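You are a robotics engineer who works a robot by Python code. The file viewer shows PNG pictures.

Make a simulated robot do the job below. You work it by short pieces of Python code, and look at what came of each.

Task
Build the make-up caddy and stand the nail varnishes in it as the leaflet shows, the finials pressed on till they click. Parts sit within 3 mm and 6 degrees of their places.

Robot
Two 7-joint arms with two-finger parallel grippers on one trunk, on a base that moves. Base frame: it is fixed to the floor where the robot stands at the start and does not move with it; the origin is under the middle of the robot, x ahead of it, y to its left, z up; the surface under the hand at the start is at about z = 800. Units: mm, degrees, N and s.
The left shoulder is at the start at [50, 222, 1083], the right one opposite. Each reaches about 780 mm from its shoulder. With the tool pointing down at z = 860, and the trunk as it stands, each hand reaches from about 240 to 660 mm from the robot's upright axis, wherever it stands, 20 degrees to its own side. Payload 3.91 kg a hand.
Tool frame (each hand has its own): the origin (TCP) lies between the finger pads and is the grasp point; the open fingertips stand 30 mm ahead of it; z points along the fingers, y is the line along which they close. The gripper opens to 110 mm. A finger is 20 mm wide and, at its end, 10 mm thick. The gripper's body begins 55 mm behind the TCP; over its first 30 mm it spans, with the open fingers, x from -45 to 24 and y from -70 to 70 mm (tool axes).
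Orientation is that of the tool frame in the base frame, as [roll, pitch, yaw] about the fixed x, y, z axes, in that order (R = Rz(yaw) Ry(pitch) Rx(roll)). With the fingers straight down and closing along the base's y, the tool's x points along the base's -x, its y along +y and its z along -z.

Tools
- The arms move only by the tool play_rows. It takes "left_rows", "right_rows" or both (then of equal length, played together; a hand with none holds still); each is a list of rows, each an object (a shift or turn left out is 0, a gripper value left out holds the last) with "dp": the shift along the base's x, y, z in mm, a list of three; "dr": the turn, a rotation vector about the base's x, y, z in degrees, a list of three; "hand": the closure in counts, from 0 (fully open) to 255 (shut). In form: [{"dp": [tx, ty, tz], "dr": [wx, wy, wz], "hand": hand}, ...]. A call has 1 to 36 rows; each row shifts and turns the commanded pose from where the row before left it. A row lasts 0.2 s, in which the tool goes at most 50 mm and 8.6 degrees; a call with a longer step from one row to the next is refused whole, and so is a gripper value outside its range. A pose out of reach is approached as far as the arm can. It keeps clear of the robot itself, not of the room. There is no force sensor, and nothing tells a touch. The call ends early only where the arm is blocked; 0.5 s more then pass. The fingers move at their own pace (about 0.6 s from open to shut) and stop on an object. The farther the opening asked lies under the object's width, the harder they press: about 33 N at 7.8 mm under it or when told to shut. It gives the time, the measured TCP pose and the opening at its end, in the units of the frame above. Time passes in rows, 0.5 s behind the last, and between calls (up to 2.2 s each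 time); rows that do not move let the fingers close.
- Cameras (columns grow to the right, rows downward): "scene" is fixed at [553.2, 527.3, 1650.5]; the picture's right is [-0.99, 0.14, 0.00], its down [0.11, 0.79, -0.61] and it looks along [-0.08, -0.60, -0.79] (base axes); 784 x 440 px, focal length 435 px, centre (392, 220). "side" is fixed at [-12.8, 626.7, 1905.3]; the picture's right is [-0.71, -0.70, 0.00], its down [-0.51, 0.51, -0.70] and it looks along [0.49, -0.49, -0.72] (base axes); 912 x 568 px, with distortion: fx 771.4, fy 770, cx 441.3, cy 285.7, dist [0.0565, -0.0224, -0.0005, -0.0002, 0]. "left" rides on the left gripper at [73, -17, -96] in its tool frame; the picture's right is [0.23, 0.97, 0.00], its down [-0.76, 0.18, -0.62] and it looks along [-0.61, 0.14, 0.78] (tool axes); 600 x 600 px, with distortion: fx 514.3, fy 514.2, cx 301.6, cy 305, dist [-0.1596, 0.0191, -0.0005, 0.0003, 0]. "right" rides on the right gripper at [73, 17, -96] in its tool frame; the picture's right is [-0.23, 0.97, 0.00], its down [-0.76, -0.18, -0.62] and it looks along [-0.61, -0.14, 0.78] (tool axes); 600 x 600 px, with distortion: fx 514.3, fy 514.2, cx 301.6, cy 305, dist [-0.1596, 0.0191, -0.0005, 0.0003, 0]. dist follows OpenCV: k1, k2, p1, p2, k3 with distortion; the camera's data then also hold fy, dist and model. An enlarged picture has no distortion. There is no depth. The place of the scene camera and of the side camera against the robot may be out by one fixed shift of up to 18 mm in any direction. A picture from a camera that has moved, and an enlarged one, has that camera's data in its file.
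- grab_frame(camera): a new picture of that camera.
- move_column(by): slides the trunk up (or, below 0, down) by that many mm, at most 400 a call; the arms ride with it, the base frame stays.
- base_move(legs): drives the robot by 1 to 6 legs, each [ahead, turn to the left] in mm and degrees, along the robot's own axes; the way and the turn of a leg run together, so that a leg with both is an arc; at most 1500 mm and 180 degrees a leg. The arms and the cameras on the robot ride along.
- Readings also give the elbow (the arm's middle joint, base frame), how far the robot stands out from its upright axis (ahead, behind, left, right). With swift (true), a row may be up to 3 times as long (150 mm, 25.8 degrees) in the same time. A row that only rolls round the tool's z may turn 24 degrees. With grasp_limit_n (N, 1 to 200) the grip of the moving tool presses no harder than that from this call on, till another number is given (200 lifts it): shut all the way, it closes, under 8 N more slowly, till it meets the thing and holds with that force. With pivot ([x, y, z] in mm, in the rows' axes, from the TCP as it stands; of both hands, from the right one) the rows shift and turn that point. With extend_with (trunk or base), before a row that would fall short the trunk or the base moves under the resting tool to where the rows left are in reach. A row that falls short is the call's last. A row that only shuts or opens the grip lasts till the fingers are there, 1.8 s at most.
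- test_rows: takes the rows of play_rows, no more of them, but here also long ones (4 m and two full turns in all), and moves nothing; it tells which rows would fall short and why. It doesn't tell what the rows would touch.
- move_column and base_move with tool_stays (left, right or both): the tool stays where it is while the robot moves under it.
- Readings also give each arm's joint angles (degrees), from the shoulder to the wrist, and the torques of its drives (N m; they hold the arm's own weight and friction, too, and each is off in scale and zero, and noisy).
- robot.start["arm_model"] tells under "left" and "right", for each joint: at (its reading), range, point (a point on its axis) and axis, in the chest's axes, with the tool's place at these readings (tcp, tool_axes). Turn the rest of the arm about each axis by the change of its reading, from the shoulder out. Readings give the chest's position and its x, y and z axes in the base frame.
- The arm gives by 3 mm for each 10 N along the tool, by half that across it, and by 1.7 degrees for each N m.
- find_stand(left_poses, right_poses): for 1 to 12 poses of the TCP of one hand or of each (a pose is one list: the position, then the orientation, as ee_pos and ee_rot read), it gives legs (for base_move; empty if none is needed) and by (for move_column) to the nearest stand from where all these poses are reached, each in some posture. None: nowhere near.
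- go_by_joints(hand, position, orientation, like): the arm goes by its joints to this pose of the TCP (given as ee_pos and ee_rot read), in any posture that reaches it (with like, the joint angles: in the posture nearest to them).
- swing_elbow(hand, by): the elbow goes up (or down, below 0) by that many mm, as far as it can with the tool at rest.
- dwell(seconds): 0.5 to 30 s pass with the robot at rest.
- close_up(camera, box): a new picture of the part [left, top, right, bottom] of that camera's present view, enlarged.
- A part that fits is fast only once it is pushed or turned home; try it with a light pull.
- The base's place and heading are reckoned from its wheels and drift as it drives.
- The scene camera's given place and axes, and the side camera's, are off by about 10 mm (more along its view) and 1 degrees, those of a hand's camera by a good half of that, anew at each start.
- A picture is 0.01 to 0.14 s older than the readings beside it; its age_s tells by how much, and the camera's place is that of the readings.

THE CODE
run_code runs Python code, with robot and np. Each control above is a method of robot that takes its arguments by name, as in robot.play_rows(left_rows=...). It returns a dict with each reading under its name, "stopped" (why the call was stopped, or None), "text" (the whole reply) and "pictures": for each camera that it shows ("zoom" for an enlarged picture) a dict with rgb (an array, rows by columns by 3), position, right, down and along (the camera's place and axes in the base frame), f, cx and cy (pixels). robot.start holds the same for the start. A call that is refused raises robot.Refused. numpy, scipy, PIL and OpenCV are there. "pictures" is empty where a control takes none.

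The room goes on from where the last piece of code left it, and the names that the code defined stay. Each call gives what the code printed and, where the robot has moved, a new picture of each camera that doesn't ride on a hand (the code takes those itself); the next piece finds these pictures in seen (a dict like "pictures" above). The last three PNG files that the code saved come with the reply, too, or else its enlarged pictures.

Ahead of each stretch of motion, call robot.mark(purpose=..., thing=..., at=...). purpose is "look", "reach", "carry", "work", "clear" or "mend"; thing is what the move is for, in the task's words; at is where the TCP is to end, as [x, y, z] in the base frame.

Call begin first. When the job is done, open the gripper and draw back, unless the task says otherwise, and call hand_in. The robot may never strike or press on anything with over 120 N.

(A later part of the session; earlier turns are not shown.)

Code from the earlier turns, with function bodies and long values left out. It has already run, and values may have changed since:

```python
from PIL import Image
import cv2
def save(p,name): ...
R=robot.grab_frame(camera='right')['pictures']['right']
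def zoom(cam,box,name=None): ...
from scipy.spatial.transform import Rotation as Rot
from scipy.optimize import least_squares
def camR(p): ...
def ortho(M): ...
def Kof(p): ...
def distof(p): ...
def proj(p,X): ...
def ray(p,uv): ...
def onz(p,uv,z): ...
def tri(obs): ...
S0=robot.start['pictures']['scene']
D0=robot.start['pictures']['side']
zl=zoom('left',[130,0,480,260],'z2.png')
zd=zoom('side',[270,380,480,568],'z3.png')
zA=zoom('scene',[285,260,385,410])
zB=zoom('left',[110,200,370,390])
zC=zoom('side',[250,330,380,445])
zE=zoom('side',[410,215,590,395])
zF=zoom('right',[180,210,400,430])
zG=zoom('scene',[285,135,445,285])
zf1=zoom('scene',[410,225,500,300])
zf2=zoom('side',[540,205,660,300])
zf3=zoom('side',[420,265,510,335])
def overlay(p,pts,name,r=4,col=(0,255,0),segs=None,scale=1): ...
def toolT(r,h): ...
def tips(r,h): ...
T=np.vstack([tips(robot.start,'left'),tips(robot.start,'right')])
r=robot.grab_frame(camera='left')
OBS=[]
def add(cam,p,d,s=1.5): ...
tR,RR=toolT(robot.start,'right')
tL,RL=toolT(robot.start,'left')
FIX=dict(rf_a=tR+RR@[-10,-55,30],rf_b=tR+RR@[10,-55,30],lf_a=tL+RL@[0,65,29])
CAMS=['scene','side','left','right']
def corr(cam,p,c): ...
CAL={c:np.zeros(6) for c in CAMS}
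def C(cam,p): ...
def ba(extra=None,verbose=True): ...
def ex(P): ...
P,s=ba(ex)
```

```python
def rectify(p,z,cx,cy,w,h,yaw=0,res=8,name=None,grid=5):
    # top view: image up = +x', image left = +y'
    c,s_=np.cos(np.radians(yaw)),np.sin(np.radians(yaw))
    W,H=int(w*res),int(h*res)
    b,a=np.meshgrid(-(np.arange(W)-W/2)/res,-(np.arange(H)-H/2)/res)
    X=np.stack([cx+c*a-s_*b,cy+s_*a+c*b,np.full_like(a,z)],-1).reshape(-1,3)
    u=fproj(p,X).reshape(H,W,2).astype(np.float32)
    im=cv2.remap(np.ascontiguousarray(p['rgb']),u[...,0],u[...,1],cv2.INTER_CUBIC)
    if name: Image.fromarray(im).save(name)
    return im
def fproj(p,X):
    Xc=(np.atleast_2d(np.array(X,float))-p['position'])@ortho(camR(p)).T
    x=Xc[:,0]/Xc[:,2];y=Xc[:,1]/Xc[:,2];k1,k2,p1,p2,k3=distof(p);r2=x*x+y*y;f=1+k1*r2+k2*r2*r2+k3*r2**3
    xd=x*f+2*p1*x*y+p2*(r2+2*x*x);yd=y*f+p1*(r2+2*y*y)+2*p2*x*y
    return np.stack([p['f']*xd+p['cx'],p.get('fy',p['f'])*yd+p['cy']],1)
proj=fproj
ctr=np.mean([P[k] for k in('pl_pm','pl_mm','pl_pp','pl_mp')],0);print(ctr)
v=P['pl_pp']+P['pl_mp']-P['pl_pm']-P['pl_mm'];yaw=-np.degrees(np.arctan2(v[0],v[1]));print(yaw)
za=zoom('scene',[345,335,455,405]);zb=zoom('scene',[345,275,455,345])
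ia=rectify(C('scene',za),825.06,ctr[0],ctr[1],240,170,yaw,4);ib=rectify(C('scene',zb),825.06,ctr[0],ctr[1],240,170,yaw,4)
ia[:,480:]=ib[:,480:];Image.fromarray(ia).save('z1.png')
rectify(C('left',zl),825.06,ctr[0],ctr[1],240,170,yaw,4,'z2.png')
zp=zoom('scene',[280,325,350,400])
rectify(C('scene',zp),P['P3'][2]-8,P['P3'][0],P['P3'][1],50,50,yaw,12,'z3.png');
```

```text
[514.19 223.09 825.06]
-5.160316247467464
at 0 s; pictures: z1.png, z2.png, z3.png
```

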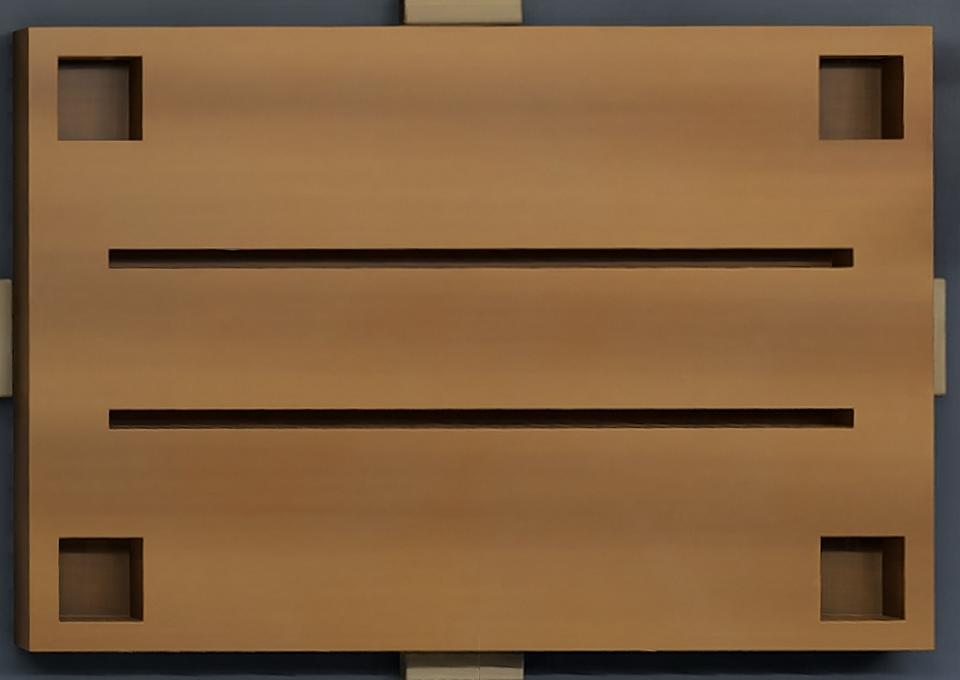

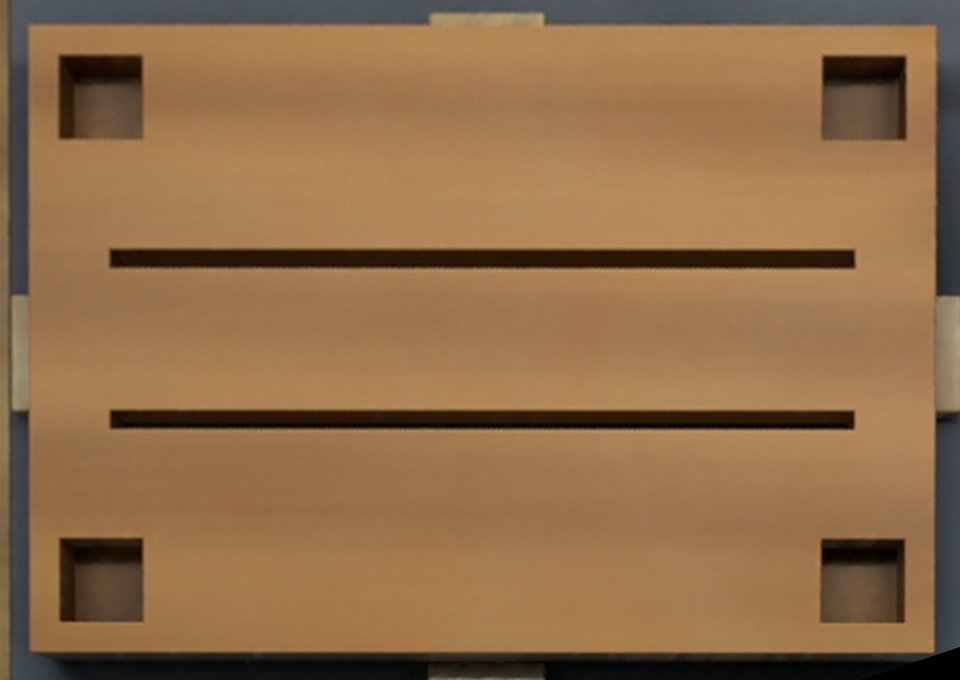

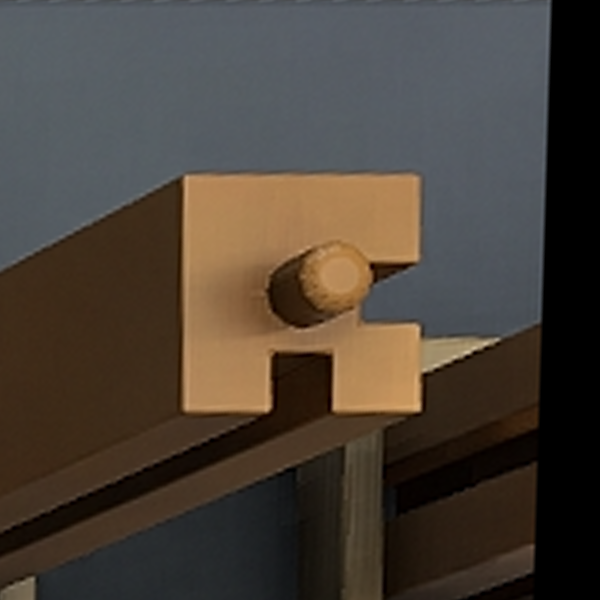

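```python
YAW=-5.16
def pose(x,y,z,psi): return [x,y,z,180,0,((180+psi+YAW+180)%360)-180]
def allposes(s):
    return [pose(677,298,890,0),pose(661,125,930,0),pose(661,125,1020,0),pose(583,312,930,0),pose(446,133,890,0),pose(668,-199,890,s),pose(668,-199,1000,s),pose(680,-10,920,s),pose(680,-10,1020,s),pose(523,318,1000,0),pose(379,-222,890,0),pose(463,323,900,0)]
for kw in (dict(left_poses=allposes(90)),dict(right_poses=allposes(-90)),dict(right_poses=allposes(90)),dict(left_poses=allposes(90)[:5],right_poses=allposes(-90)[5:])):
    try:
        r=robot.find_stand(**kw);print(list(kw),r['text'])
    except Exception as e: print(e)
```

```text
['left_poses'] legs: [[0.0, -45.0], [106.1, 0.0], [0.0, -15.0]]
by: -100.0
['right_poses'] legs: [[0.0, 45.0], [106.1, 0.0], [0.0, 15.0]]
by: 100.0
['right_poses'] legs: [[0.0, 45.0], [106.1, 0.0], [0.0, 15.0]]
by: 100.0
['left_poses', 'right_poses'] legs: None
by: None
at 0 s; pictures: scene, side
```

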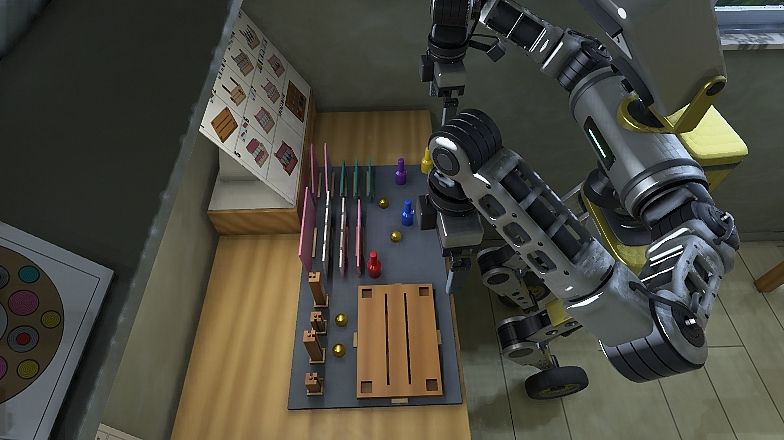

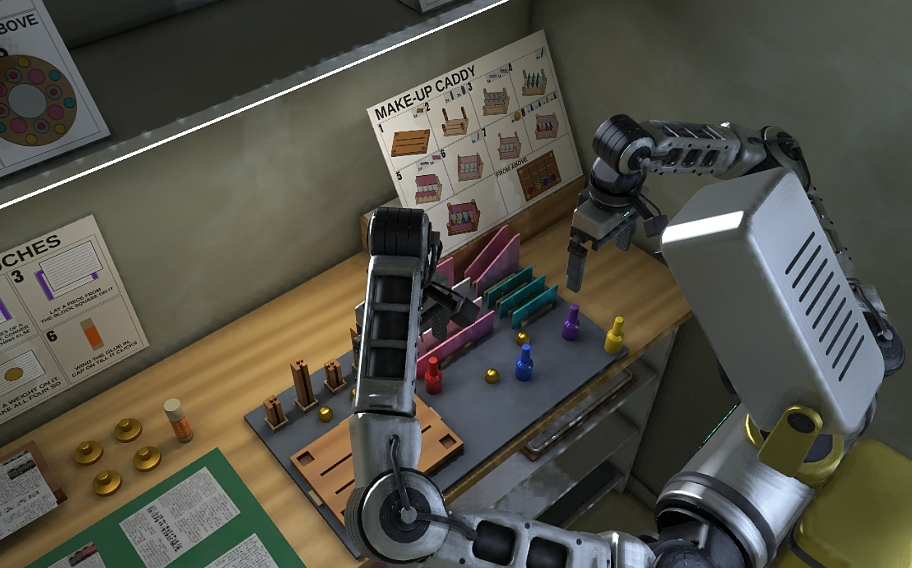

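```python
Sc=C('scene',S0);Dc=C('side',D0)
cy_,sy_=np.cos(np.radians(YAW)),np.sin(np.radians(YAW))
def toP(X): X=np.array(X)-ctr*[1,1,0];return np.array([cy_*X[0]+sy_*X[1],-sy_*X[0]+cy_*X[1],X[2]])
for nm,a,b in [('leaf top near',(199,131),(366,107)),('leaf bottom far',(311,88),(582,175)),('box far top',(314,88),(585,178))]:
    X,e=tri([(Sc,a),(Dc,b)]);print(nm,X,toP(X),np.round(e,1))
# shelf edge: intersect planes
def plane(p,a,b):
    o,d1=ray(p,a);_,d2=ray(p,b);n=np.cross(d1,d2);return n/np.linalg.norm(n),o
n,o=plane(Dc,(0,208),(510,0))
for u in [(85,440),(165,215),(240,0)]:
    o2,d=ray(Sc,u);t=n@(o-o2)/(n@d);X=o2+t*d;print('shelf',X,toP(X))
for u in [(470,430),(431,112),(318,112),(220,236),(303,236)]: X=onz(Sc,u,802);print('table',X,toP(X))
for u in [(297,207),(208,210)]:
    for z in (880,900,920): print('box top',toP(onz(Sc,u,z)))
def sym(a,b):
    f=lambda v: np.r_[proj(Sc,[v[0],v[1],v[2]])[0]-a,proj(Sc,[v[0],-v[1],v[2]])[0]-b]
    s=least_squares(f,[100,150,300]);return s.x,s.fun
print('knee',sym((500,335),(478,262)))
print('wheel',sym((557,381),(530,292)))
print('cabinet foot',onz(Dc,(626,491),0),toP(onz(Dc,(626,491),0)))
```

```text
leaf top near [ 818.74  -49.26 1170.01] [ 327.81 -243.86 1170.01] [17.9 17.9]
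leaf bottom far [ 665.82 -491.58  890.7 ] [ 215.29 -698.14  890.7 ] [0.3 0.3]
box far top [ 657.42 -491.55  888.76] [ 206.92 -698.87  888.76] [0.7 0.7]
shelf [ 748.18  468.69 1349.83] [ 210.95  265.65 1349.83]
shelf [ 730.97  294.03 1350.31] [ 209.52   90.15 1350.31]
shelf [ 698.36  -72.77 1348.92] [ 210.03 -278.1  1348.92]
table [406.37 402.24 802.  ] [-123.49  168.72  802.  ]
table [ 326.73 -455.27  802.  ] [-125.69 -692.47  802.  ]
table [ 658.3  -495.31  802.  ] [ 208.14 -702.53  802.  ]
table [896.36 -78.4  802.  ] [ 407.73 -265.9   802.  ]
table [702.39 -54.95 802.  ] [ 212.45 -259.99  802.  ]
box top [ 215.39 -285.8   880.  ]
box top [ 210.34 -270.04  900.  ]
box top [ 205.29 -254.28  920.  ]
box top [ 413.18 -283.29  880.  ]
box top [ 402.99 -267.59  900.  ]
box top [ 392.81 -251.9   920.  ]
knee (array([209.67, 120.15, 475.83]), array([-0.78,  0.22,  0.87, -0.24]))
wheel (array([-63.63, 170.21, 101.81]), array([ 1.32, -0.45, -1.5 ,  0.51]))
cabinet foot [ 358.76 -472.63    0.  ] [ -92.22 -706.88    0.  ]
at 0 s; pictures: none, as the robot has not moved
```

```python
AM=robot.start['arm_model']
def fk(h,q):
    m=AM[h];Rm=np.eye(3);t=np.zeros(3);pts=[];axs=[]
    for i in range(7):
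        a=np.array(m['axis'][i]);a=a/np.linalg.norm(a);p=np.array(m['point'][i])
        pts.append(Rm@p+t);axs.append(Rm@a)
        Ri=Rot.from_rotvec(a*np.radians(q[i]-m['at'][i])).as_matrix()
        t=t+Rm@(p-Ri@p);Rm=Rm@Ri
    return Rm@np.array(m['tcp'])+t,Rm@ortho(np.array(m['tool_axes']).T),np.array(pts),np.array(axs)
RNG=np.array(AM['right']['range'])
def ik(h,pos,Rm,q0,free7=True):
    lo,hi=RNG[:,0].copy(),RNG[:,1].copy()
    if free7: lo[6],hi[6]=-400,400
    def f(q):
        p,R_,_,_=fk(h,q);u=(q[:6]-RNG[:6].mean(1))/(np.diff(RNG[:6]).ravel()/2)
        return np.r_[p-pos,200*Rot.from_matrix(R_@Rm.T).as_rotvec(),0.5*u**4]
    s=least_squares(f,np.clip(q0,lo+.1,hi-.1),bounds=(lo,hi));return s.x,np.linalg.norm(s.fun[:6])
def Rz(a): return Rot.from_euler('z',a,degrees=True).as_matrix()
RD=np.diag([-1.,1,-1])
def Rpsi(psi): return Rz(psi+YAW)@RD
tests=[(677,298,890),(661,125,930),(583,312,1030),(446,133,880),(446,133,980),(463,323,880),(668,-199,890),(668,-199,1000),(680,-10,1030),(379,-222,900),(454,-64,900)]
for bx,by,h in [(0,0,80),(10,80,65),(15,160,45),(50,210,30)]:
    print('stand',bx,by,h)
    for X in tests:
        pos=Rz(-h)@(np.array(X)-[bx,by,1083.7]);q,e=ik('right',pos,Rz(-h)@Rpsi(0),np.array(AM['right']['at']))
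        el=Rz(h)@fk('right',q)[2][3]+[bx,by,1083.7]
        print(X,np.round(q),round(e,1),np.round(el))
```

```text
stand 0 0 80
(677, 298, 890) [  92.   75.  -93.   57.  -89.   89. -113.] 0.0 [ 523.   54. 1085.]
(661, 125, 930) [  32.  118.  -54.   88.  -65.   73. -120.] 0.0 [ 485.  -91. 1195.]
(583, 312, 1030) [ 126.   75. -110.   76.  -85.  107.  -94.] 0.0 [ 519.   43. 1136.]
(446, 133, 880) [ 52. 120. -68. 137. -86.  69. -75.] 0.0 [ 472. -136. 1171.]
(446, 133, 980) [ 55. 125. -48. 134. -68.  85. -80.] 0.0 [ 453. -155. 1187.]
(463, 323, 880) [ 89.  78. -92. 104. -91.  88. -69.] 0.0 [ 524.   41. 1082.]
(668, -199, 890) [ -22.  118. -114.   75.   49.   62. -228.] 0.0 [ 501.    1. 1203.]
(668, -199, 1000) [ -15.  129. -122.   71.   40.   74. -223.] 0.0 [ 472.    2. 1255.]
(680, -10, 1030) [  49.  132.  -62.   80.  -63.   90. -140.] 0.0 [ 434. -161. 1213.]
(379, -222, 900) [ -42.  113. -128.  131.  -99.  -73. -118.] 0.0 [ 513.   21. 1169.]
(454, -64, 900) [ 105.  147.  -89.  135.  -92.  115. -107.] 54.9 [ 364. -248. 1024.]
stand 10 80 65
(677, 298, 890) [  94.   65.  -97.   64.  -87.   88. -111.] 0.0 [ 530.   50. 1091.]
(661, 125, 930) [  10.  114.  -30.   91.  -65.   73. -121.] 0.0 [ 481.  -87. 1198.]
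(583, 312, 1030) [ 124.   64. -112.   82.  -77.  101.  -94.] 0.0 [ 521.   37. 1160.]
(446, 133, 880) [ 36. 114. -50. 140. -86.  68. -77.] 0.0 [ 462. -134. 1178.]
(446, 133, 980) [ 41. 121. -33. 137. -65.  82. -84.] 0.0 [ 434. -154. 1202.]
(463, 323, 880) [ 94.  67. -98. 109. -90.  86. -67.] 0.0 [ 530.   43. 1091.]
(668, -199, 890) [  -8.  125.  -95.   74.   15.   53. -212.] 0.0 [ 471.  -58. 1238.]
(668, -199, 1000) [  50.  134.  -77.   69.  -59.   84. -172.] 0.0 [ 380. -194. 1211.]
(680, -10, 1030) [  34.  126.  -48.   82.  -60.   87. -143.] 0.0 [ 425. -146. 1227.]
(379, -222, 900) [ -38.  126. -122.  128.   75.   63. -297.] 0.0 [ 498.    8. 1217.]
(454, -64, 900) [ 104.  147.  -90.  137.  -92.  109. -120.] 25.0 [ 297. -254. 1026.]
stand 15 160 45
(677, 298, 890) [  94.   43. -100.   56.  -84.   86. -118.] 0.0 [ 504.   68. 1097.]
(661, 125, 930) [ 103.   75.  -99.   84.  -87.   93. -121.] 0.0 [ 474.  -94. 1102.]
(583, 312, 1030) [ 119.   45. -111.   77.  -70.   95. -101.] 0.0 [ 487.   42. 1187.]
(446, 133, 880) [ 62.  89. -65. 136. -93.  88. -83.] 0.0 [ 435. -155. 1081.]
(446, 133, 980) [109.  87. -88. 133. -75. 104. -82.] 0.0 [ 442. -146. 1096.]
(463, 323, 880) [  97.   48. -101.  106.  -87.   83.  -72.] 0.0 [ 505.   40. 1105.]
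(668, -199, 890) [  14.  112.  -56.   64.  -50.   67. -178.] 0.0 [ 399. -170. 1179.]
(668, -199, 1000) [  12.  120.  -47.   59.  -48.   81. -180.] 0.0 [ 384. -159. 1221.]
(680, -10, 1030) [ 124.   84. -101.   73.  -93.  113. -142.] 0.0 [ 446. -138. 1109.]
(379, -222, 900) [ -39.  143. -101.  124.   65.   52. -286.] 0.0 [ 444.    1. 1262.]
(454, -64, 900) [  70.  134.  -80.  134.  -83.   77. -130.] 0.0 [ 242. -250. 1153.]
stand 50 210 30
(677, 298, 890) [  94.   28. -101.   55.  -82.   85. -119.] 0.0 [ 501.   70. 1101.]
(661, 125, 930) [ 104.   60. -103.   83.  -83.   90. -123.] 0.0 [ 469.  -91. 1118.]
(583, 312, 1030) [ 118.   31. -109.   77.  -66.   92. -103.] 0.0 [ 478.   44. 1202.]
(446, 133, 880) [ 91.  75. -95. 136. -92.  87. -84.] 0.0 [ 428. -155. 1084.]
(446, 133, 980) [ 119.   73. -102.  133.  -73.   96.  -85.] 0.0 [ 425. -152. 1132.]
(463, 323, 880) [  98.   34. -102.  107.  -86.   81.  -73.] 0.0 [ 501.   41. 1116.]
(668, -199, 890) [  75.   88.  -75.   62.  -91.   90. -171.] 0.0 [ 379. -199. 1081.]
(668, -199, 1000) [ 118.   84.  -99.   57.  -98.  108. -173.] 0.0 [ 392. -188. 1105.]
(680, -10, 1030) [ 124.   69. -111.   72.  -82.  104. -143.] 0.0 [ 432. -139. 1147.]
(379, -222, 900) [  72.  147.  -87.  122.  -81.   76. -170.] 0.0 [  99. -226. 1159.]
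(454, -64, 900) [  54.  122.  -66.  133.  -81.   73. -131.] 0.0 [ 240. -240. 1172.]
at 0 s; pictures: none, as the robot has not moved
```

```python
def W(x,y,z): return np.array([ctr[0],ctr[1],0])+Rz(YAW)@np.array([x,y,z],float)
for k in P: print(k,toP(P[k]))
def test_stand(bx,by,h,seq):
    p0,R0=toolT(robot.start,'right');psi0=h-YAW;rows=[]
    for X,psi in seq:
        p=Rz(-h)@(np.array(X)-[bx,by,0]);rows.append(dict(dp=list(p-p0),dr=[0,0,psi-psi0]));p0=p;psi0=psi
    return robot.test_rows(right_rows=rows)['text']
seqs=[[((661,125,990),0),((661,125,925),0),((661,125,1000),0),(W(60,95,1000),-90),(W(60,95,925),-90),((677,298,1000),-90),((677,298,875),-90),(W(-60,95,950),0),(W(-60,95,880),0),(W(-60,-95,880),-90)],
[((668,-199,1000),-90),((668,-199,900),-90),((668,-199,1020),-90),(W(0,95,1040),0),(W(0,95,910),0),(W(0,-95,1040),0)],
[((680,-10,1000),-90),((680,-10,910),-90),((680,-10,1030),-90),(W(60,0,1040),-90),(W(-60,0,880),-90)],
[((379,-222,980),-45),((379,-222,895),-45),((454,-64,895),-45),(W(-40,23,1000),0)]]
for st in [(90,230,15),(80,220,22)]:
    for s_ in seqs: print(st,test_stand(*st,s_))
    for X in tests:
        bx,by,h=st;pos=Rz(-h)@(np.array(X)-[bx,by,1083.7]);q,e=ik('right',pos,Rz(-h)@Rpsi(0),np.array(AM['right']['at']))
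        print(X,np.round(q),round(e,1))
```

```text
P1 [155.44 -84.63 927.62]
P2 [155.49 -26.49 877.51]
P3 [155.59  31.77 927.65]
P4 [155.78  89.77 877.54]
blue [ -33.99 -290.93  885.12]
mat_pp [204.78 124.01 808.  ]
pl_mm [ -78.31 -112.63  825.06]
pl_mp [-77.81 112.8  825.07]
pl_pm [  78.31 -113.18  825.07]
pl_pp [ 77.81 113.01 825.06]
purple [ -24.32 -418.17  885.16]
red [  44.62 -153.18  885.16]
s1m [ 159.52 -461.77  904.58]
s1p [ 156.84 -351.96  849.15]
s2m [ 192.35 -461.66  904.55]
s2p [ 190.07 -352.19  849.01]
t1m [  54.31 -463.07  848.97]
t1p [  55.96 -349.36  848.98]
t2m [  87.7  -463.16  848.98]
t2p [  88.75 -349.47  848.96]
t3m [ 120.77 -463.28  848.96]
t3p [ 122.5  -349.79  848.96]
yellow [ -94.43 -455.53  885.17]
(90, 230, 15) every row is in reach
(90, 230, 15) every row is in reach
(90, 230, 15) every row is in reach
(90, 230, 15) every row is in reach
(677, 298, 890) [  94.    9. -100.   48.  -81.   85. -122.] 0.0
(661, 125, 930) [ 103.   41. -104.   79.  -79.   87. -123.] 0.0
(583, 312, 1030) [ 117.   13. -107.   71.  -62.   90. -106.] 0.0
(446, 133, 880) [  97.   56. -101.  133.  -91.   83.  -84.] 0.0
(446, 133, 980) [ 119.   55. -103.  130.  -70.   88.  -87.] 0.0
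(463, 323, 880) [  99.   16. -103.  102.  -83.   78.  -75.] 0.0
(668, -199, 890) [  93.   71.  -95.   61.  -88.   88. -169.] 0.0
(668, -199, 1000) [ 116.   67. -108.   57.  -85.  100. -171.] 0.0
(680, -10, 1030) [ 119.   51. -111.   69.  -74.   98. -144.] 0.0
(379, -222, 900) [  66.  131.  -79.  124.  -81.   75. -166.] 0.0
(454, -64, 900) [  18.  112.  -29.  132.  -80.   69. -129.] 0.0
(80, 220, 22) every row is in reach
(80, 220, 22) every row is in reach
(80, 220, 22) every row is in reach
(80, 220, 22) right hand would fall short: row 1, 2, 3 (row 1: joint 6 at its end (1 is at the shoulder); short by 242.0 mm and 35.0 degrees; another posture of the arm reaches the last pose; with extend_with the robot looks for a place from which the rows are in reach)
(677, 298, 890) [  95.   19. -101.   55.  -81.   85. -118.] 0.0
(661, 125, 930) [ 104.   51. -104.   84.  -81.   88. -121.] 0.0
(583, 312, 1030) [ 118.   22. -108.   76.  -63.   90. -102.] 0.0
(446, 133, 880) [ 96.  65. -99. 136. -91.  85. -82.] 0.0
(446, 133, 980) [ 120.   63. -103.  133.  -71.   91.  -84.] 0.0
(463, 323, 880) [  99.   24. -103.  106.  -85.   79.  -72.] 0.0
(668, -199, 890) [  89.   81.  -89.   66.  -90.   89. -168.] 0.0
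(668, -199, 1000) [ 119.   77. -105.   61.  -91.  104. -170.] 0.0
(680, -10, 1030) [ 122.   61. -112.   74.  -77.  101. -142.] 0.0
(379, -222, 900) [  72.  140.  -85.  125.  -82.   77. -168.] 0.0
(454, -64, 900) [  40.  116.  -51.  135.  -81.   71. -129.] 0.0
at 0 s; pictures: scene, side
```

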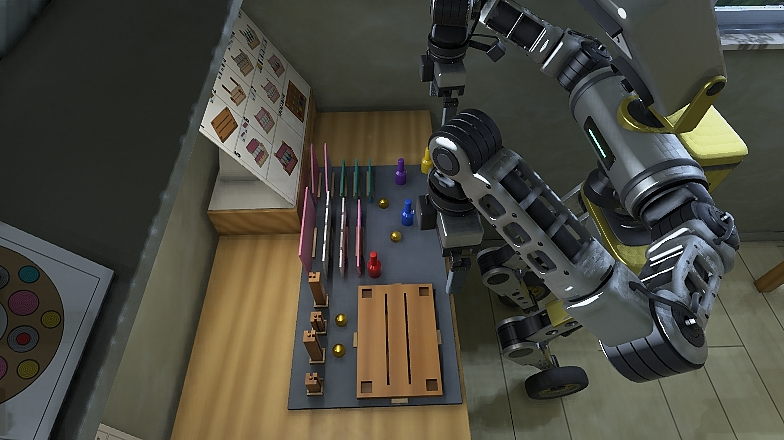

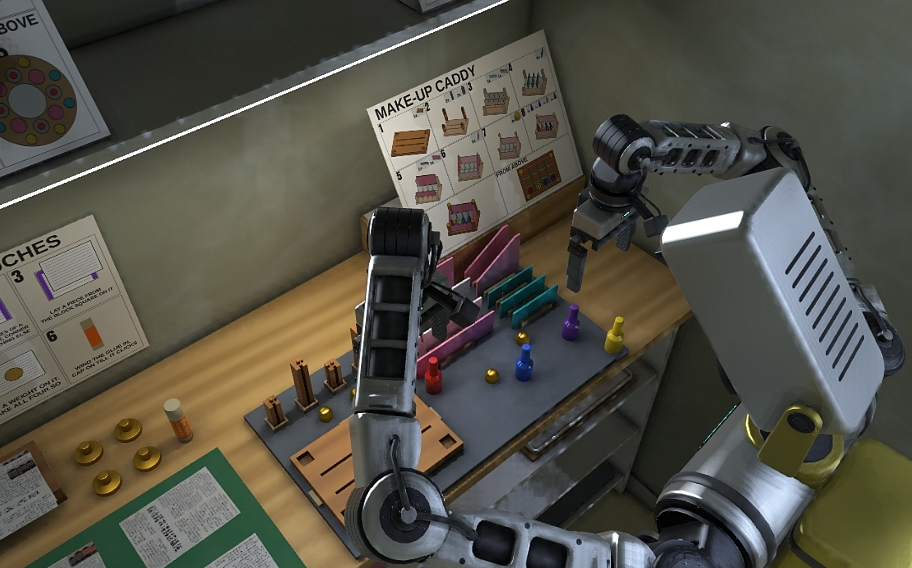

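```python
robot.mark(purpose='reach',thing='tall post',at=[493,212,1108])
r=robot.base_move(legs=[[0,68.7],[248,0],[0,-53.8]]);print(r['text'])
last=r
```

```text
t: 7.3
left_ee_pos: [470.8, 547.2, 1131.9]
left_ee_rot: [180.0, 0.0, -164.7]
left_width: 110.2
left_joint angles: [116.4, 39.8, -82.9, 84.1, -70.7, 115.2, -130.1]
left_joint torques: [12.86, -1.73, 3.85, -0.71, -0.09, 0.08, 0.04]
left_elbow: [247.1, 681.9, 1194.7]
right_ee_pos: [500.9, 209.9, 1108.1]
right_ee_rot: [179.9, 0.0, -164.9]
right_width: 109.9
right_joint angles: [112.5, 33.4, -76.7, 99.1, -65.9, 111.1, -107.4]
right_joint torques: [10.78, -2.0, 6.21, -3.43, -0.01, 0.08, 0.21]
right_elbow: [473.4, -57.7, 1187.3]
trunk travel left (down, up): [-325.0, 157.0]
robot x, y, heading: [98.2, 222.5, 15.3]
stands out: [493.0, 293.0, 464.0, 435.0]
chest position: [98.2, 226.1, 1082.7]
chest axes: [[0.9649, 0.2626, 0.0], [-0.2626, 0.9649, -0.0002], [0.0, 0.0001, 1.0]]
at 7 s; pictures: scene, side
```

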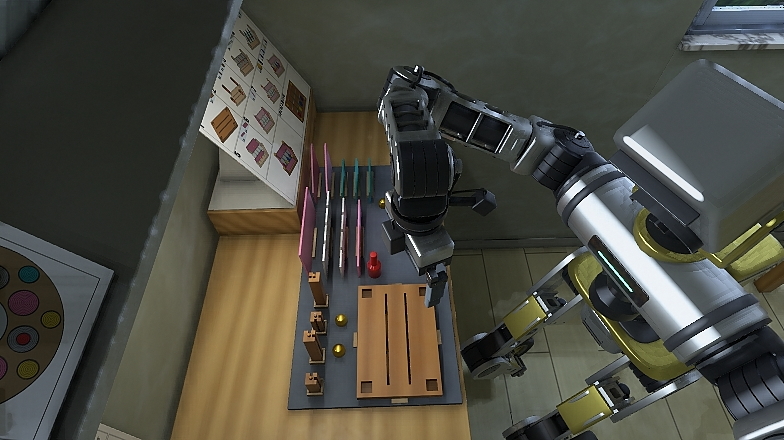

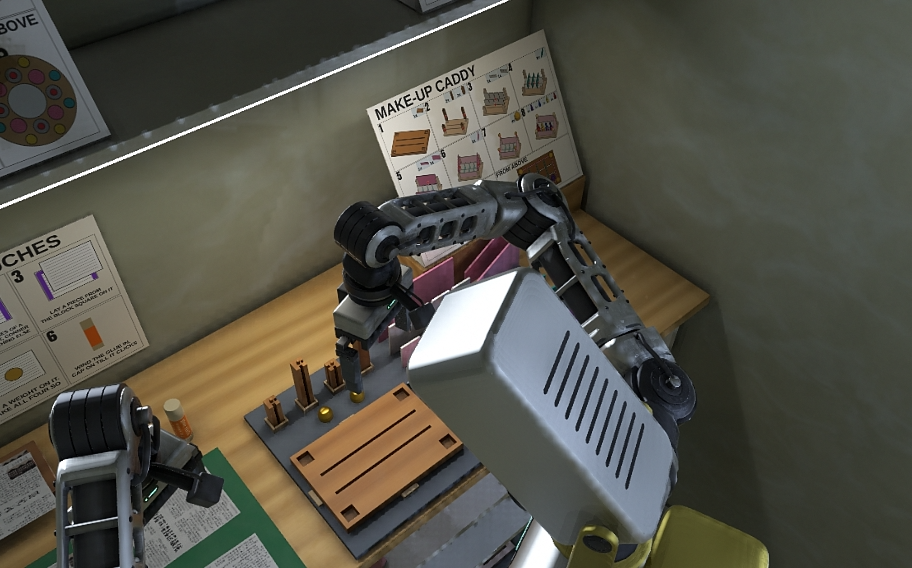

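```python
from scipy.ndimage import map_coordinates, gaussian_filter, gaussian_filter1d
ZT=825.
def rect(cx,cy,sx,sy,z):
    c=np.array([[cx+sx/2,cy+sy/2,z],[cx-sx/2,cy+sy/2,z],[cx-sx/2,cy-sy/2,z],[cx+sx/2,cy-sy/2,z]])
    return [(c[i],c[(i+1)%4]) for i in range(4)]
def plate_segs(d=(156,226,60,95,21,20,5,186)):
    s=rect(0,0,d[0],d[1],ZT)
    for a in(1,-1):
        for b in(1,-1): s+=rect(a*d[2],b*d[3],d[4],d[4],ZT)
        s+=rect(a*d[5],0,d[6],d[7],ZT)
    return np.array(s)
def frameP(p,Rm,t):  # camera given in frame A -> frame B where X_B=Rm X_A+t
    q=dict(p);q['position']=Rm@np.array(p['position'])+t;M=ortho(camR(p))@Rm.T;q['right'],q['down'],q['along']=M;return q
def withpose(p,c):
    q=dict(p)
    for k in('position','right','down','along'): q[k]=c[k]
    return q
def pert(p,x,about):  # perturb camera by shift x[:3] and turn x[3:6] (deg) about a point
    Rm=Rot.from_rotvec(np.radians(x[3:6])).as_matrix();about=np.array(about,float)
    return frameP(p,Rm,about-Rm@about+x[:3])
def samples(segs,step,margin=1.0):
    idx=[];ts=[]
    for i,(a,b) in enumerate(segs):
        Ls=np.linalg.norm(b-a)
        if Ls<2*margin+.2: continue
        n=max(2,int((Ls-2*margin)/step)+1)
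        for t in np.linspace(margin/Ls,1-margin/Ls,n): idx.append(i);ts.append(t)
    return np.array(idx),np.array(ts)
def spts(segs,idx,ts): segs=np.array(segs);return segs[idx,0]*(1-ts[:,None])+segs[idx,1]*ts[:,None]
def find_edges(p,segs,idx,ts,w,thr=4,sig=0.8):
    if '_f' not in p: p['_f']=np.ascontiguousarray(p['rgb']).astype(np.float32)
    im=p['_f'];H,Wd=im.shape[:2]
    u=proj(p,spts(segs,idx,ts));u2=proj(p,spts(segs,idx,ts+1e-3));t=u2-u;t/=np.linalg.norm(t,axis=1)[:,None]+1e-12;n=np.c_[-t[:,1],t[:,0]]
    s=np.arange(-w-3,w+3.01,0.25);prof=0
    for k in(-2,-1,0,1,2):
        q=u[:,None]+n[:,None]*s[None,:,None]+k*t[:,None]
        prof=prof+cv2.remap(im,q[...,0].astype(np.float32),q[...,1].astype(np.float32),cv2.INTER_LINEAR)/5
    g=np.linalg.norm(gaussian_filter1d(prof,sig*4,axis=1,order=1),axis=2)*4
    ok=np.abs(s)<=w;pk=(g>=np.roll(g,1,1))&(g>=np.roll(g,-1,1))&ok
    sc=g*pk*np.exp(-0.5*(s/(0.9*w))**2);j=sc.argmax(1);ii=np.arange(len(j));j=np.clip(j,1,len(s)-2)
    a,b,c=g[ii,j-1],g[ii,j],g[ii,j+1];d=s[j]+0.25*np.clip(0.5*(a-c)/(a-2*b+c-1e-9),-1,1)
    Xc=(spts(segs,idx,ts)-p['position'])@np.array(p['along'])
    good=(sc[ii,j]>0)&(b>thr)&(u[:,0]>4)&(u[:,0]<Wd-5)&(u[:,1]>4)&(u[:,1]<H-5)&(Xc>0)
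    return u+n*d[:,None],n,good
def efit(views,x0,prior=None,ws=(8,4,2.5,2),step=1.5,thr=4,show=None,verbose=True,margin=1.0,fs=0.5):
    # views: list of functions x->(pic,segs)
    x=np.array(x0,float);xi=x.copy()
    for w in ws:
        M=[]
        for v in views:
            p,sg=v(x);idx,ts=samples(np.array(sg),step,margin);m,n,g=find_edges(p,sg,idx,ts,w,thr)
            if 'mask' in p: g&=p['mask'](m,spts(sg,idx,ts))
            M.append((idx[g],ts[g],m[g],n[g]))
        def res(x,parts=False):
            r=[]
            for v,(idx,ts,m,n) in zip(views,M):
                p,sg=v(x);r.append(((proj(p,spts(sg,idx,ts))-m)*n).sum(1) if len(idx) else np.zeros(0))
            if parts: return r
            if prior is not None: r.append((x-xi)/np.array(prior)*0.5)
            return np.concatenate(r)
        s=least_squares(res,x,loss='cauchy',f_scale=max(fs,w/5),x_scale=1.0,diff_step=None);x=s.x
    rr=res(x,True)
    if verbose: print('fit',np.round(x,2),'|',' '.join('%d/%d %.2f'%((np.abs(r)<1).sum(),len(r),np.median(np.abs(r)) if len(r) else -1) for r in rr))
    if show:
        for k,(v,(idx,ts,m,n),r) in enumerate(zip(views,M,rr)):
            if k<len(show) and show[k]:
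                p,sg=v(x);im=np.ascontiguousarray(p['rgb']).copy()
                for u,e in zip(m,r): cv2.circle(im,(int(round(u[0]*16)),int(round(u[1]*16))),16,(0,255,0) if abs(e)<1 else (255,0,0),-1,cv2.LINE_AA,4)
                Image.fromarray(im).save(show[k])
    efit.M=M;efit.s=s;efit.rr=rr
    return x
RPW=Rz(-YAW);tPW=-RPW@np.array([ctr[0],ctr[1],0.06])
FIXC={c:frameP(C(c,robot.start['pictures'][c]),RPW,tPW) for c in('scene','side')}
def fz(cam,X,half,name=None):
    # zoom of a fixed camera round plate-frame point X; half = half height in px
    u=proj(FIXC[cam],X)[0];asp=784/440 if cam=='scene' else 912/568
    p=withpose(zoom(cam,[float(u[0]-half*asp),float(u[1]-half),float(u[0]+half*asp),float(u[1]+half)]),FIXC[cam])
    if name: save(p,name)
    return p
ps=fz('scene',[0,0,ZT],68);pd=fz('side',[0,0,ZT],82)
d0=np.array([156,226,60,95,21,20,5,186.])
A0=[0,0,ZT]
x=efit([lambda x:(pert(ps,x[:6],A0),plate_segs(d0+x[12:])),lambda x:(pert(pd,x[6:12],A0),plate_segs(d0+x[12:]))],np.zeros(20),prior=[5,5,5,.3,.3,.3]*2+[1,1,.01,.01,1,1,1,1],show=['z1.png','z2.png'])
print(d0+x[12:])
```

```text
fit [-0.75 -0.35 -1.73  0.02 -0.17 -0.08  0.49 -0.91 -1.41  0.13  0.02  0.21 -0.3  -0.32 -0.    0.    0.08 -0.01 -0.21 -0.16] | 1161/1167 0.11 1182/1208 0.06
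[155.7  225.68  60.    95.    21.08  19.99   4.79 185.84]
at 7 s; pictures: z1.png, z2.png
```

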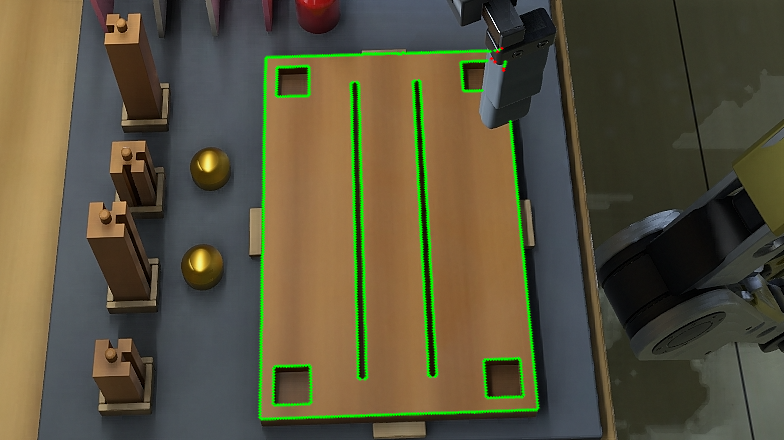

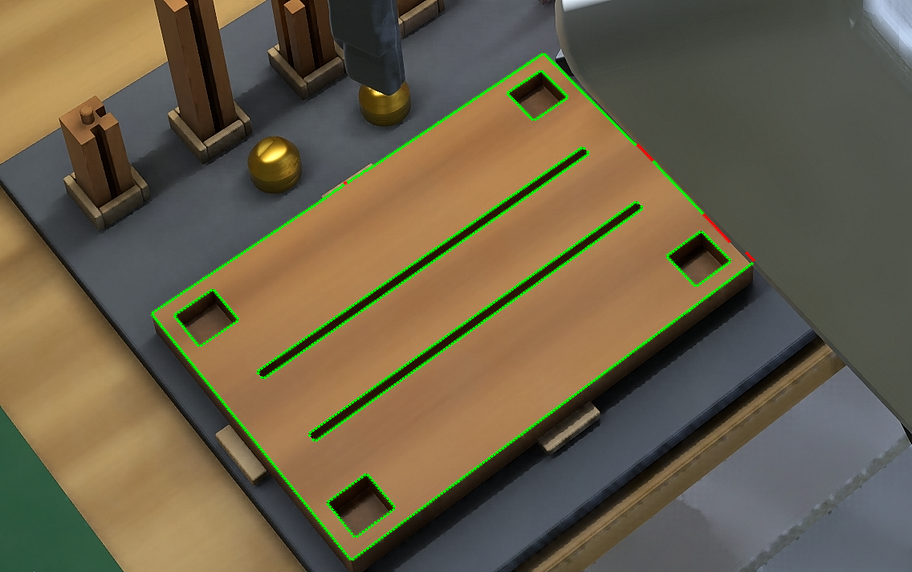

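```python
def fixc(p): 
    p=dict(p);p['cx']-=0.5;p['cy']-=0.5;return p
_zoom=zoom
def zoom(cam,box,name=None): return fixc(_zoom(cam,box,name))
def grab(cam='right',name=None):
    p=fixc(robot.grab_frame(camera=cam)['pictures'][cam])
    if name: save(p,name)
    return p
def post_segs(x,y,zt,yaw,H,cam,grooves,tilt=(0,0),bottom=False,zcut=0,about=None):
    # post with top face at zt; grooves: list of directions in {0:+x,1:+y,2:-x,3:-y}
    h=10;g=2.5;pts=[]
    for k in range(4):
        Rk=Rz(90*k);e=[[h,-h]]
        if k in grooves: e+=[[h,-g],[h-5,-g],[h-5,g],[h,g]]
        pts+=[Rk@np.r_[v,0] for v in e]
    sg=[(pts[i],pts[(i+1)%len(pts)]) for i in range(len(pts))]
    Rm=Rot.from_rotvec(np.radians([tilt[0],tilt[1],0])).as_matrix()@Rz(yaw);o=np.array([x,y,zt])
    c=Rm.T@(np.array(cam)-o)
    vis=[(Rz(90*k)@[1,0,0])@c>h for k in range(4)]
    dn=np.array([0,0,-(H-zcut)])
    for k in range(4):
        a=Rz(90*k)@[h,-h,0];b=Rz(90*k)@[h,h,0]
        if vis[k] or vis[k-1]: sg.append((a,a+dn))
        if vis[k] and bottom: sg.append((a+dn,b+dn))
    return np.array([(Rm@a+o,Rm@b+o) for a,b in sg])
ps=fz('scene',[60,0,850],85);pd=fz('side',[50,0,850],110)
posts0={'P1':(155.4,-84.6,919.5,[0,3]),'P2':(155.5,-26.5,869.5,[2,1]),'P3':(155.6,31.8,919.5,[2,3]),'P4':(155.8,89.8,869.5,[2,3])}
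def allsegs(x,cam,c0):
    sg=list(plate_segs(d0+x[12:20]))
    for i,(k,v) in enumerate(posts0.items()):
        y=x[20+4*i:24+4*i];sg+=list(post_segs(v[0]+y[0],v[1]+y[1],v[2]+y[2],y[3],v[2]-808,c0,v[3],zcut=14))
    return np.array(sg)
x=efit([lambda x:(pert(ps,x[:6],A0),allsegs(x,'scene',ps['position'])),lambda x:(pert(pd,x[6:12],A0),allsegs(x,'side',pd['position']))],np.r_[x,np.zeros(16)],prior=[5,5,5,.3,.3,.3]*2+[1,1,.01,.01,1,1,1,1]+[3,3,3,2]*4,ws=(5,3,2,1.5),show=['z1.png','z2.png'])
xreg=x.copy()
R1=grab('right','z3.png')
```

```text
fit [-0.22  4.01 10.15 -0.07 -0.18 -0.08 -7.41  4.09 14.14  0.12  0.05  0.21  1.91  2.98  0.83  1.38  0.33  0.27 -0.19  2.5   1.45 -0.07  3.44  0.49
  1.53  0.2   2.07 -0.14  1.33  0.87  3.15 -0.34  1.17  1.63  2.26 -0.14] | 1923/1944 0.11 1825/1879 0.07
at 7 s; pictures: z1.png, z2.png, z3.png
```

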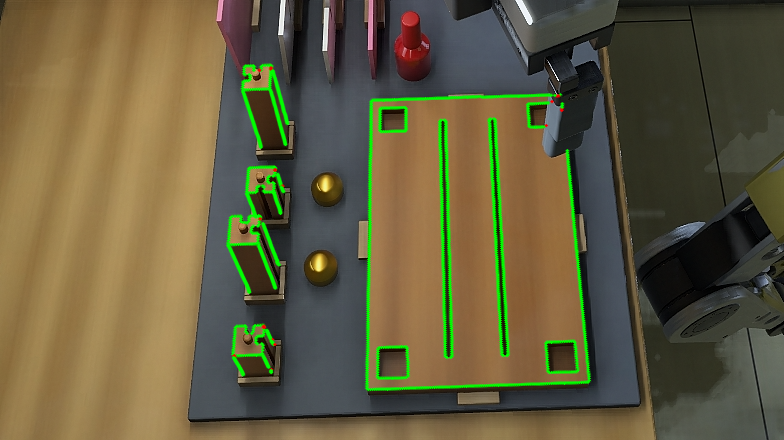

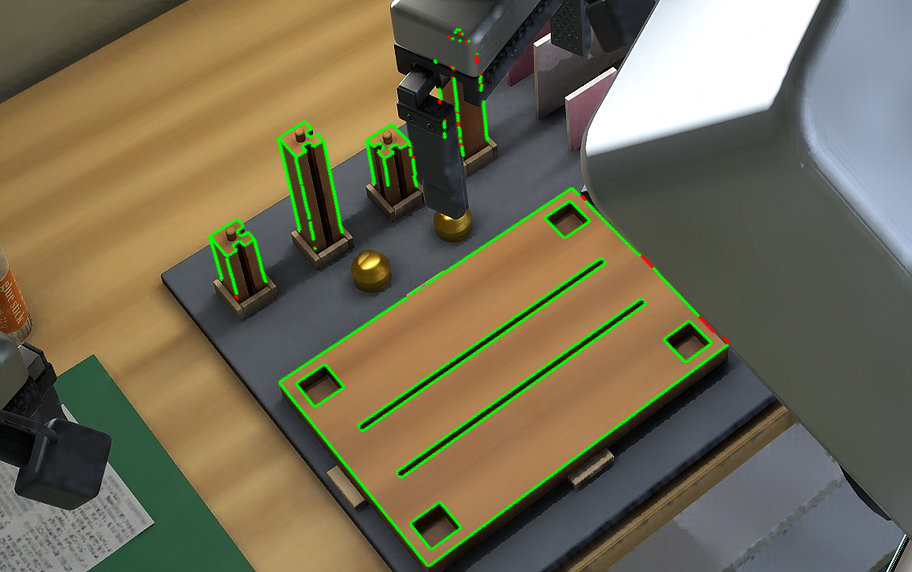

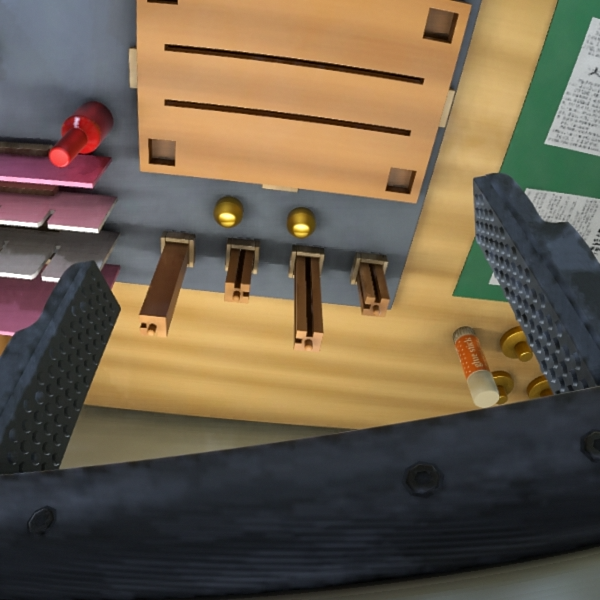

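```python
def post_segs(x,y,zt,yaw,H,cam,grooves,tilt=(0,0),bottom=False,zcut=0,h=10,top=True,ztop=0):
    g=2.5;pts=[]
    for k in range(4):
        Rk=Rz(90*k);e=[[h,-h]]
        if k in grooves: e+=[[h,-g],[h-5,-g],[h-5,g],[h,g]]
        pts+=[Rk@np.r_[v,0] for v in e]
    sg=[(pts[i],pts[(i+1)%len(pts)]) for i in range(len(pts))] if top else []
    Rm=Rot.from_rotvec(np.radians([tilt[0],tilt[1],0])).as_matrix()@Rz(yaw);o=np.array([x,y,zt])
    c=Rz(-np.round(yaw/90)*90)@(np.array(cam)-np.round(o/10)*10)
    vis=[(Rz(90*k)@[1,0,0])@c>h for k in range(4)]
    dn=np.array([0,0,-(H-zcut)]);up=np.array([0,0,-ztop])
    for k in range(4):
        a=Rz(90*k)@[h,-h,0];b=Rz(90*k)@[h,h,0]
        if vis[k] or vis[k-1]: sg.append((a+up,a+dn))
        if vis[k] and bottom: sg.append((a+dn,b+dn))
    return np.array([(Rm@a+o,Rm@b+o) for a,b in sg])
pr=frameP(C('right',fixc(_zoom('right',[110,0,480,370]))),RPW,tPW)
def allsegs(x,c0):
    d=d0.copy();d[[0,1,4,5,6,7]]+=x[18:24]
    sg=list(plate_segs(d))
    for i,(k,v) in enumerate(posts0.items()):
        y=x[25+4*i:29+4*i];sg+=list(post_segs(v[0]+y[0],v[1]+y[1],v[2]+y[2],y[3],v[2]-808,c0,v[3],zcut=14,h=10+x[24]))
    return np.array(sg)
xr=efit([lambda x:(pert(pr,x,A0),plate_segs()[:4])],np.zeros(6),prior=[10,10,3,.5,.5,1],ws=(30,20,10,5,3),step=3)
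x0=np.zeros(41);x0[:12]=[-0.75,-0.35,-1.73,0.02,-0.17,-0.08,0.49,-0.91,-1.41,0.13,0.02,0.21];x0[12:18]=xr
x=efit([lambda x:(pert(ps,x[:6],A0),allsegs(x,ps['position'])),lambda x:(pert(pd,x[6:12],A0),allsegs(x,pd['position'])),lambda x:(pert(pr,x[12:18],A0),allsegs(x,pr['position']))],x0,prior=[5,5,5,.3,.3,.3]*3+[1]*7+[3,3,3,2]*4,ws=(5,3,2,1.5),show=[None,None,'z3.png'])
xreg=x.copy()
```

```text
fit [-15.87   6.11  -9.33   3.17  -8.87   2.75] | 138/159 0.06
fit [ -0.5   -0.82  -2.24  -0.15  -0.24  -0.07   0.72  -0.86  -1.05   0.12   0.1    0.21 -15.91   6.6   -9.47   2.73  -8.77   2.48  -0.43  -0.28  -0.
  -0.02  -0.28  -0.11  -0.15  -0.89   1.16   1.86   0.29  -0.71   0.5    1.14   0.19  -1.15   0.62   2.02  -0.31  -1.34   0.5    1.97  -0.2 ] | 1901/1925 0.11 1804/1857 0.09 691/923 0.48
at 7 s; pictures: z3.png
```

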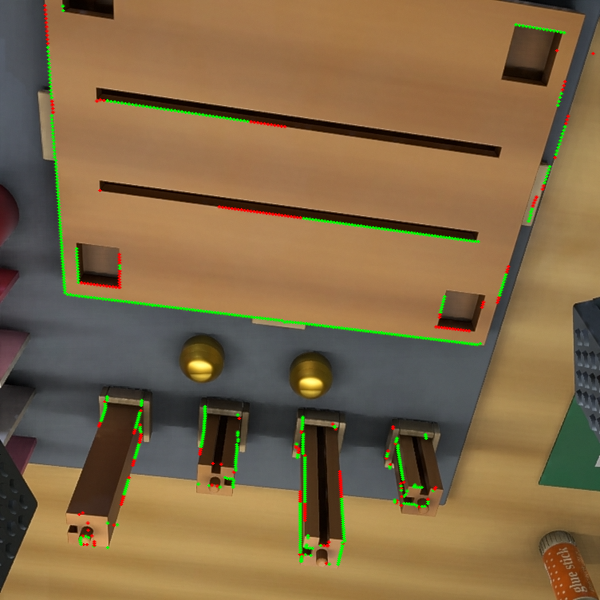

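```python
pts=np.array([[77.9,-112.9,825],[77.9,112.9,825],[-77.9,112.9,825],[154.6,-83.6,929],[154.5,32.4,929]]);uv=np.array([(65,294),(483,344),(584,15),(86,536),(321,558)])
s=least_squares(lambda x:np.r_[(proj(pert(pr,x,A0),pts)-uv).ravel(),x/[20,20,5,.5,.5,2]],np.zeros(6));print(s.x,s.fun)
x0[12:18]=s.x;x0[24:]=xreg[24:]
x=efit([lambda x:(pert(ps,x[:6],A0),allsegs(x,ps['position'])),lambda x:(pert(pd,x[6:12],A0),allsegs(x,pd['position'])),lambda x:(pert(pr,x[12:18],A0),allsegs(x,pr['position']))],x0,prior=[5,5,5,.3,.3,.3]*3+[1]*7+[3,3,3,2]*4,ws=(4,3,2,1.5),show=[None,None,'z3.png'])
xreg=x.copy()
```

```text
[-14.42   9.51   2.78  -0.28  -0.28   0.87] [ 1.19 -2.11 -0.31 -0.48 -1.03  0.14 -0.68  0.89  1.06  1.38 -0.72  0.48  0.56 -0.56 -0.56  0.44]
fit [ -0.47  -0.53  -1.44  -0.05  -0.17  -0.08   0.91  -0.98  -1.42   0.08  -0.01   0.19 -13.96   9.77  -0.55  -0.26  -0.46   0.79  -0.27  -0.23   0.02
  -0.    -0.26  -0.18  -0.15  -0.62   0.73   1.44  -0.11  -0.63   0.5    1.34  -0.19  -0.78   0.3    1.43  -0.08  -0.92   0.21   1.3    0.03] | 1897/1920 0.11 1794/1861 0.07 1736/1758 0.05
at 7 s; pictures: z3.png
```

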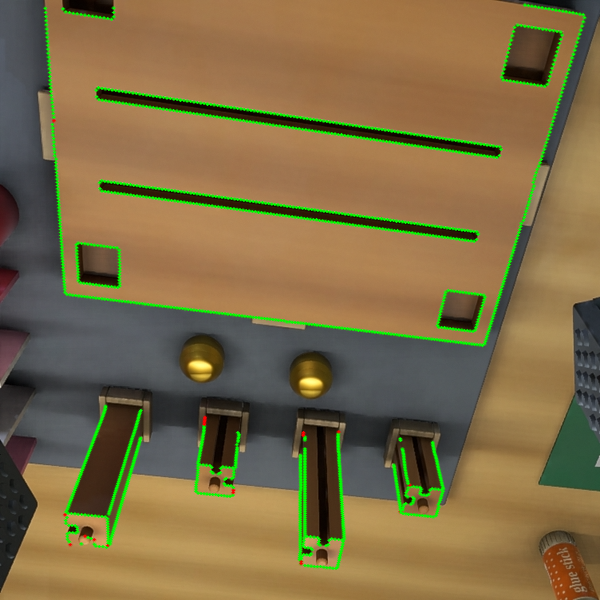

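```python
for c,p_,sl in(('scene',ps,slice(0,6)),('side',pd,slice(6,12))):
    FIXC[c]=withpose(FIXC[c],pert(p_,xreg[sl],A0))
DP=d0.copy();DP[[0,1,4,5,6,7]]+=xreg[18:24];PLATE=plate_segs(DP)
POST={k:np.array(v[:3])+xreg[25+4*i:28+4*i] for i,(k,v) in enumerate(posts0.items())};print(POST)
camP=pert(pr,xreg[12:18],A0)
def toolB(r): return toolT(r,'right')
t,Rm=toolB(last)
raw=robot.grab_frame(camera='right')['pictures']['right']
cT=frameP(fixc(raw),Rm.T,-Rm.T@t);print({k:cT[k] for k in('position','right','down','along')})
t0,Rm0=toolB(robot.start);c0=frameP(robot.start['pictures']['right'],Rm0.T,-Rm0.T@t0);print({k:c0[k] for k in('position','right','down','along')})
fa=withpose(zoom('right',[0,230,240,470]),cT);fb=withpose(zoom('right',[380,160,600,400]),cT)
def finger_segs(w,z0=-25):
    sg=[]
    for s_ in(1,-1):
        y=s_*w/2
        sg+=[([10,y,30],[-10,y,30]),([10,y,30],[10,y,z0]),([-10,y,30],[-10,y,z0])]
    return np.array(sg,float)
overlay(fa,None,'z1.png',segs=list(finger_segs(109.9)));overlay(fb,None,'z2.png',segs=list(finger_segs(109.9)))
```

```text
{'P1': array([154.78, -83.87, 920.94]), 'P2': array([154.87, -26.  , 870.84]), 'P3': array([154.82,  32.1 , 920.93]), 'P4': array([154.88,  90.01, 870.8 ])}
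{'position': array([ 72.88,  16.83, -95.77]), 'right': array([-0.23,  0.97, -0.  ]), 'down': array([-0.76, -0.18, -0.63]), 'along': array([-0.61, -0.14,  0.78])}
{'position': array([ 73.03,  17.34, -95.97]), 'right': array([-0.23,  0.97,  0.  ]), 'down': array([-0.76, -0.18, -0.62]), 'along': array([-0.61, -0.14,  0.78])}
at 7 s; pictures: z1.png, z2.png
```

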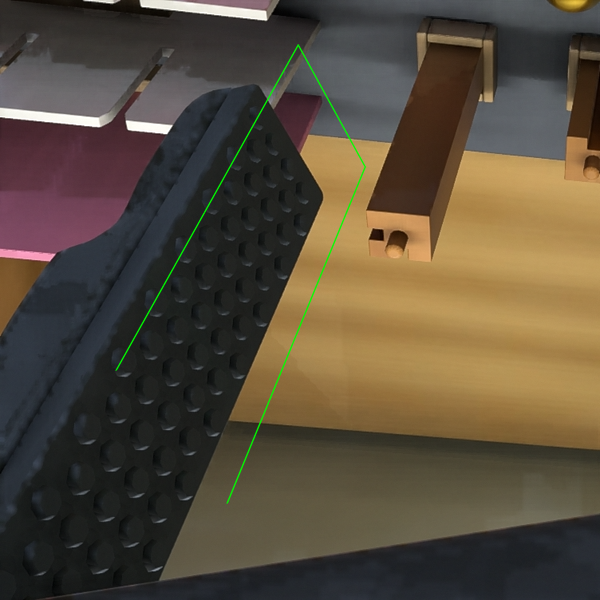

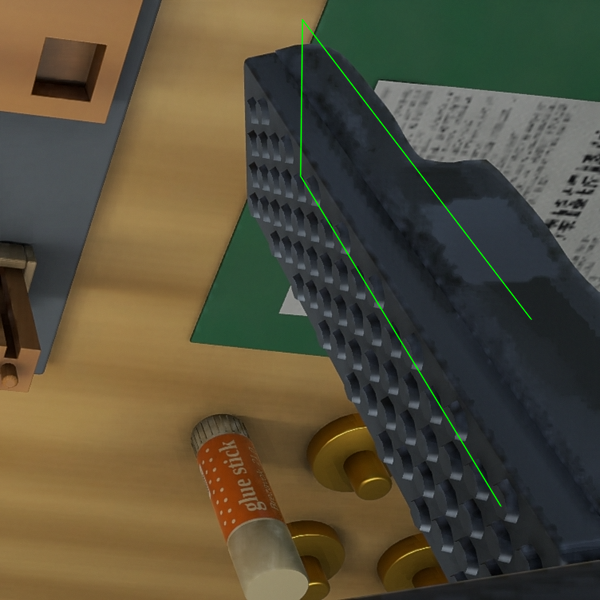

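```python
cT0=dict(cT);cT0['position']=np.array([73.,17.1,-95.9])
fa=withpose(fa,cT0);fb=withpose(fb,cT0);AT=cT0['position']
def f(x):
    a=proj(pert(fa,x,AT),[[10,-55,30],[-10,-55,30]])-[(259,84),(324,198)];b=proj(pert(fb,x,AT),[[10,55,30],[-10,55,30]])-[(245,61),(248,205)]
    return np.r_[a.ravel()/2,b.ravel()/2,x/[5,5,5,.6,.6,.6]]
s=least_squares(f,np.zeros(6));print(s.x,s.fun)
def fsegs(x,s_):
    y=s_*(54.95+x[6]);h=10+x[7]
    return np.array([([h,y,30],[-h,y,30]),([h,y,30],[h,y,-25]),([-h,y,30],[-h,y,-25])],float)
xh=efit([lambda x:(pert(fa,x[:6],AT),fsegs(x,-1)),lambda x:(pert(fb,x[:6],AT),fsegs(x,1))],np.r_[s.x,0,0],prior=[1,1,1,.1,.1,.1,.1,.1],ws=(10,6,4,3),step=0.7,thr=1.5,show=['z1.png','z2.png'])
```

```text
[ 3.52  4.71  1.59 -0.68 -0.35  0.04] [-0.96 -1.07  1.52  0.79 -0.14 -1.33 -0.24  1.73  0.7   0.94  0.32 -1.14 -0.58  0.07]
fit [ 2.34  6.09  1.52 -0.33 -0.07  0.33  0.01 -0.5 ] | 159/165 0.11 159/177 0.12
at 7 s; pictures: z1.png, z2.png
```

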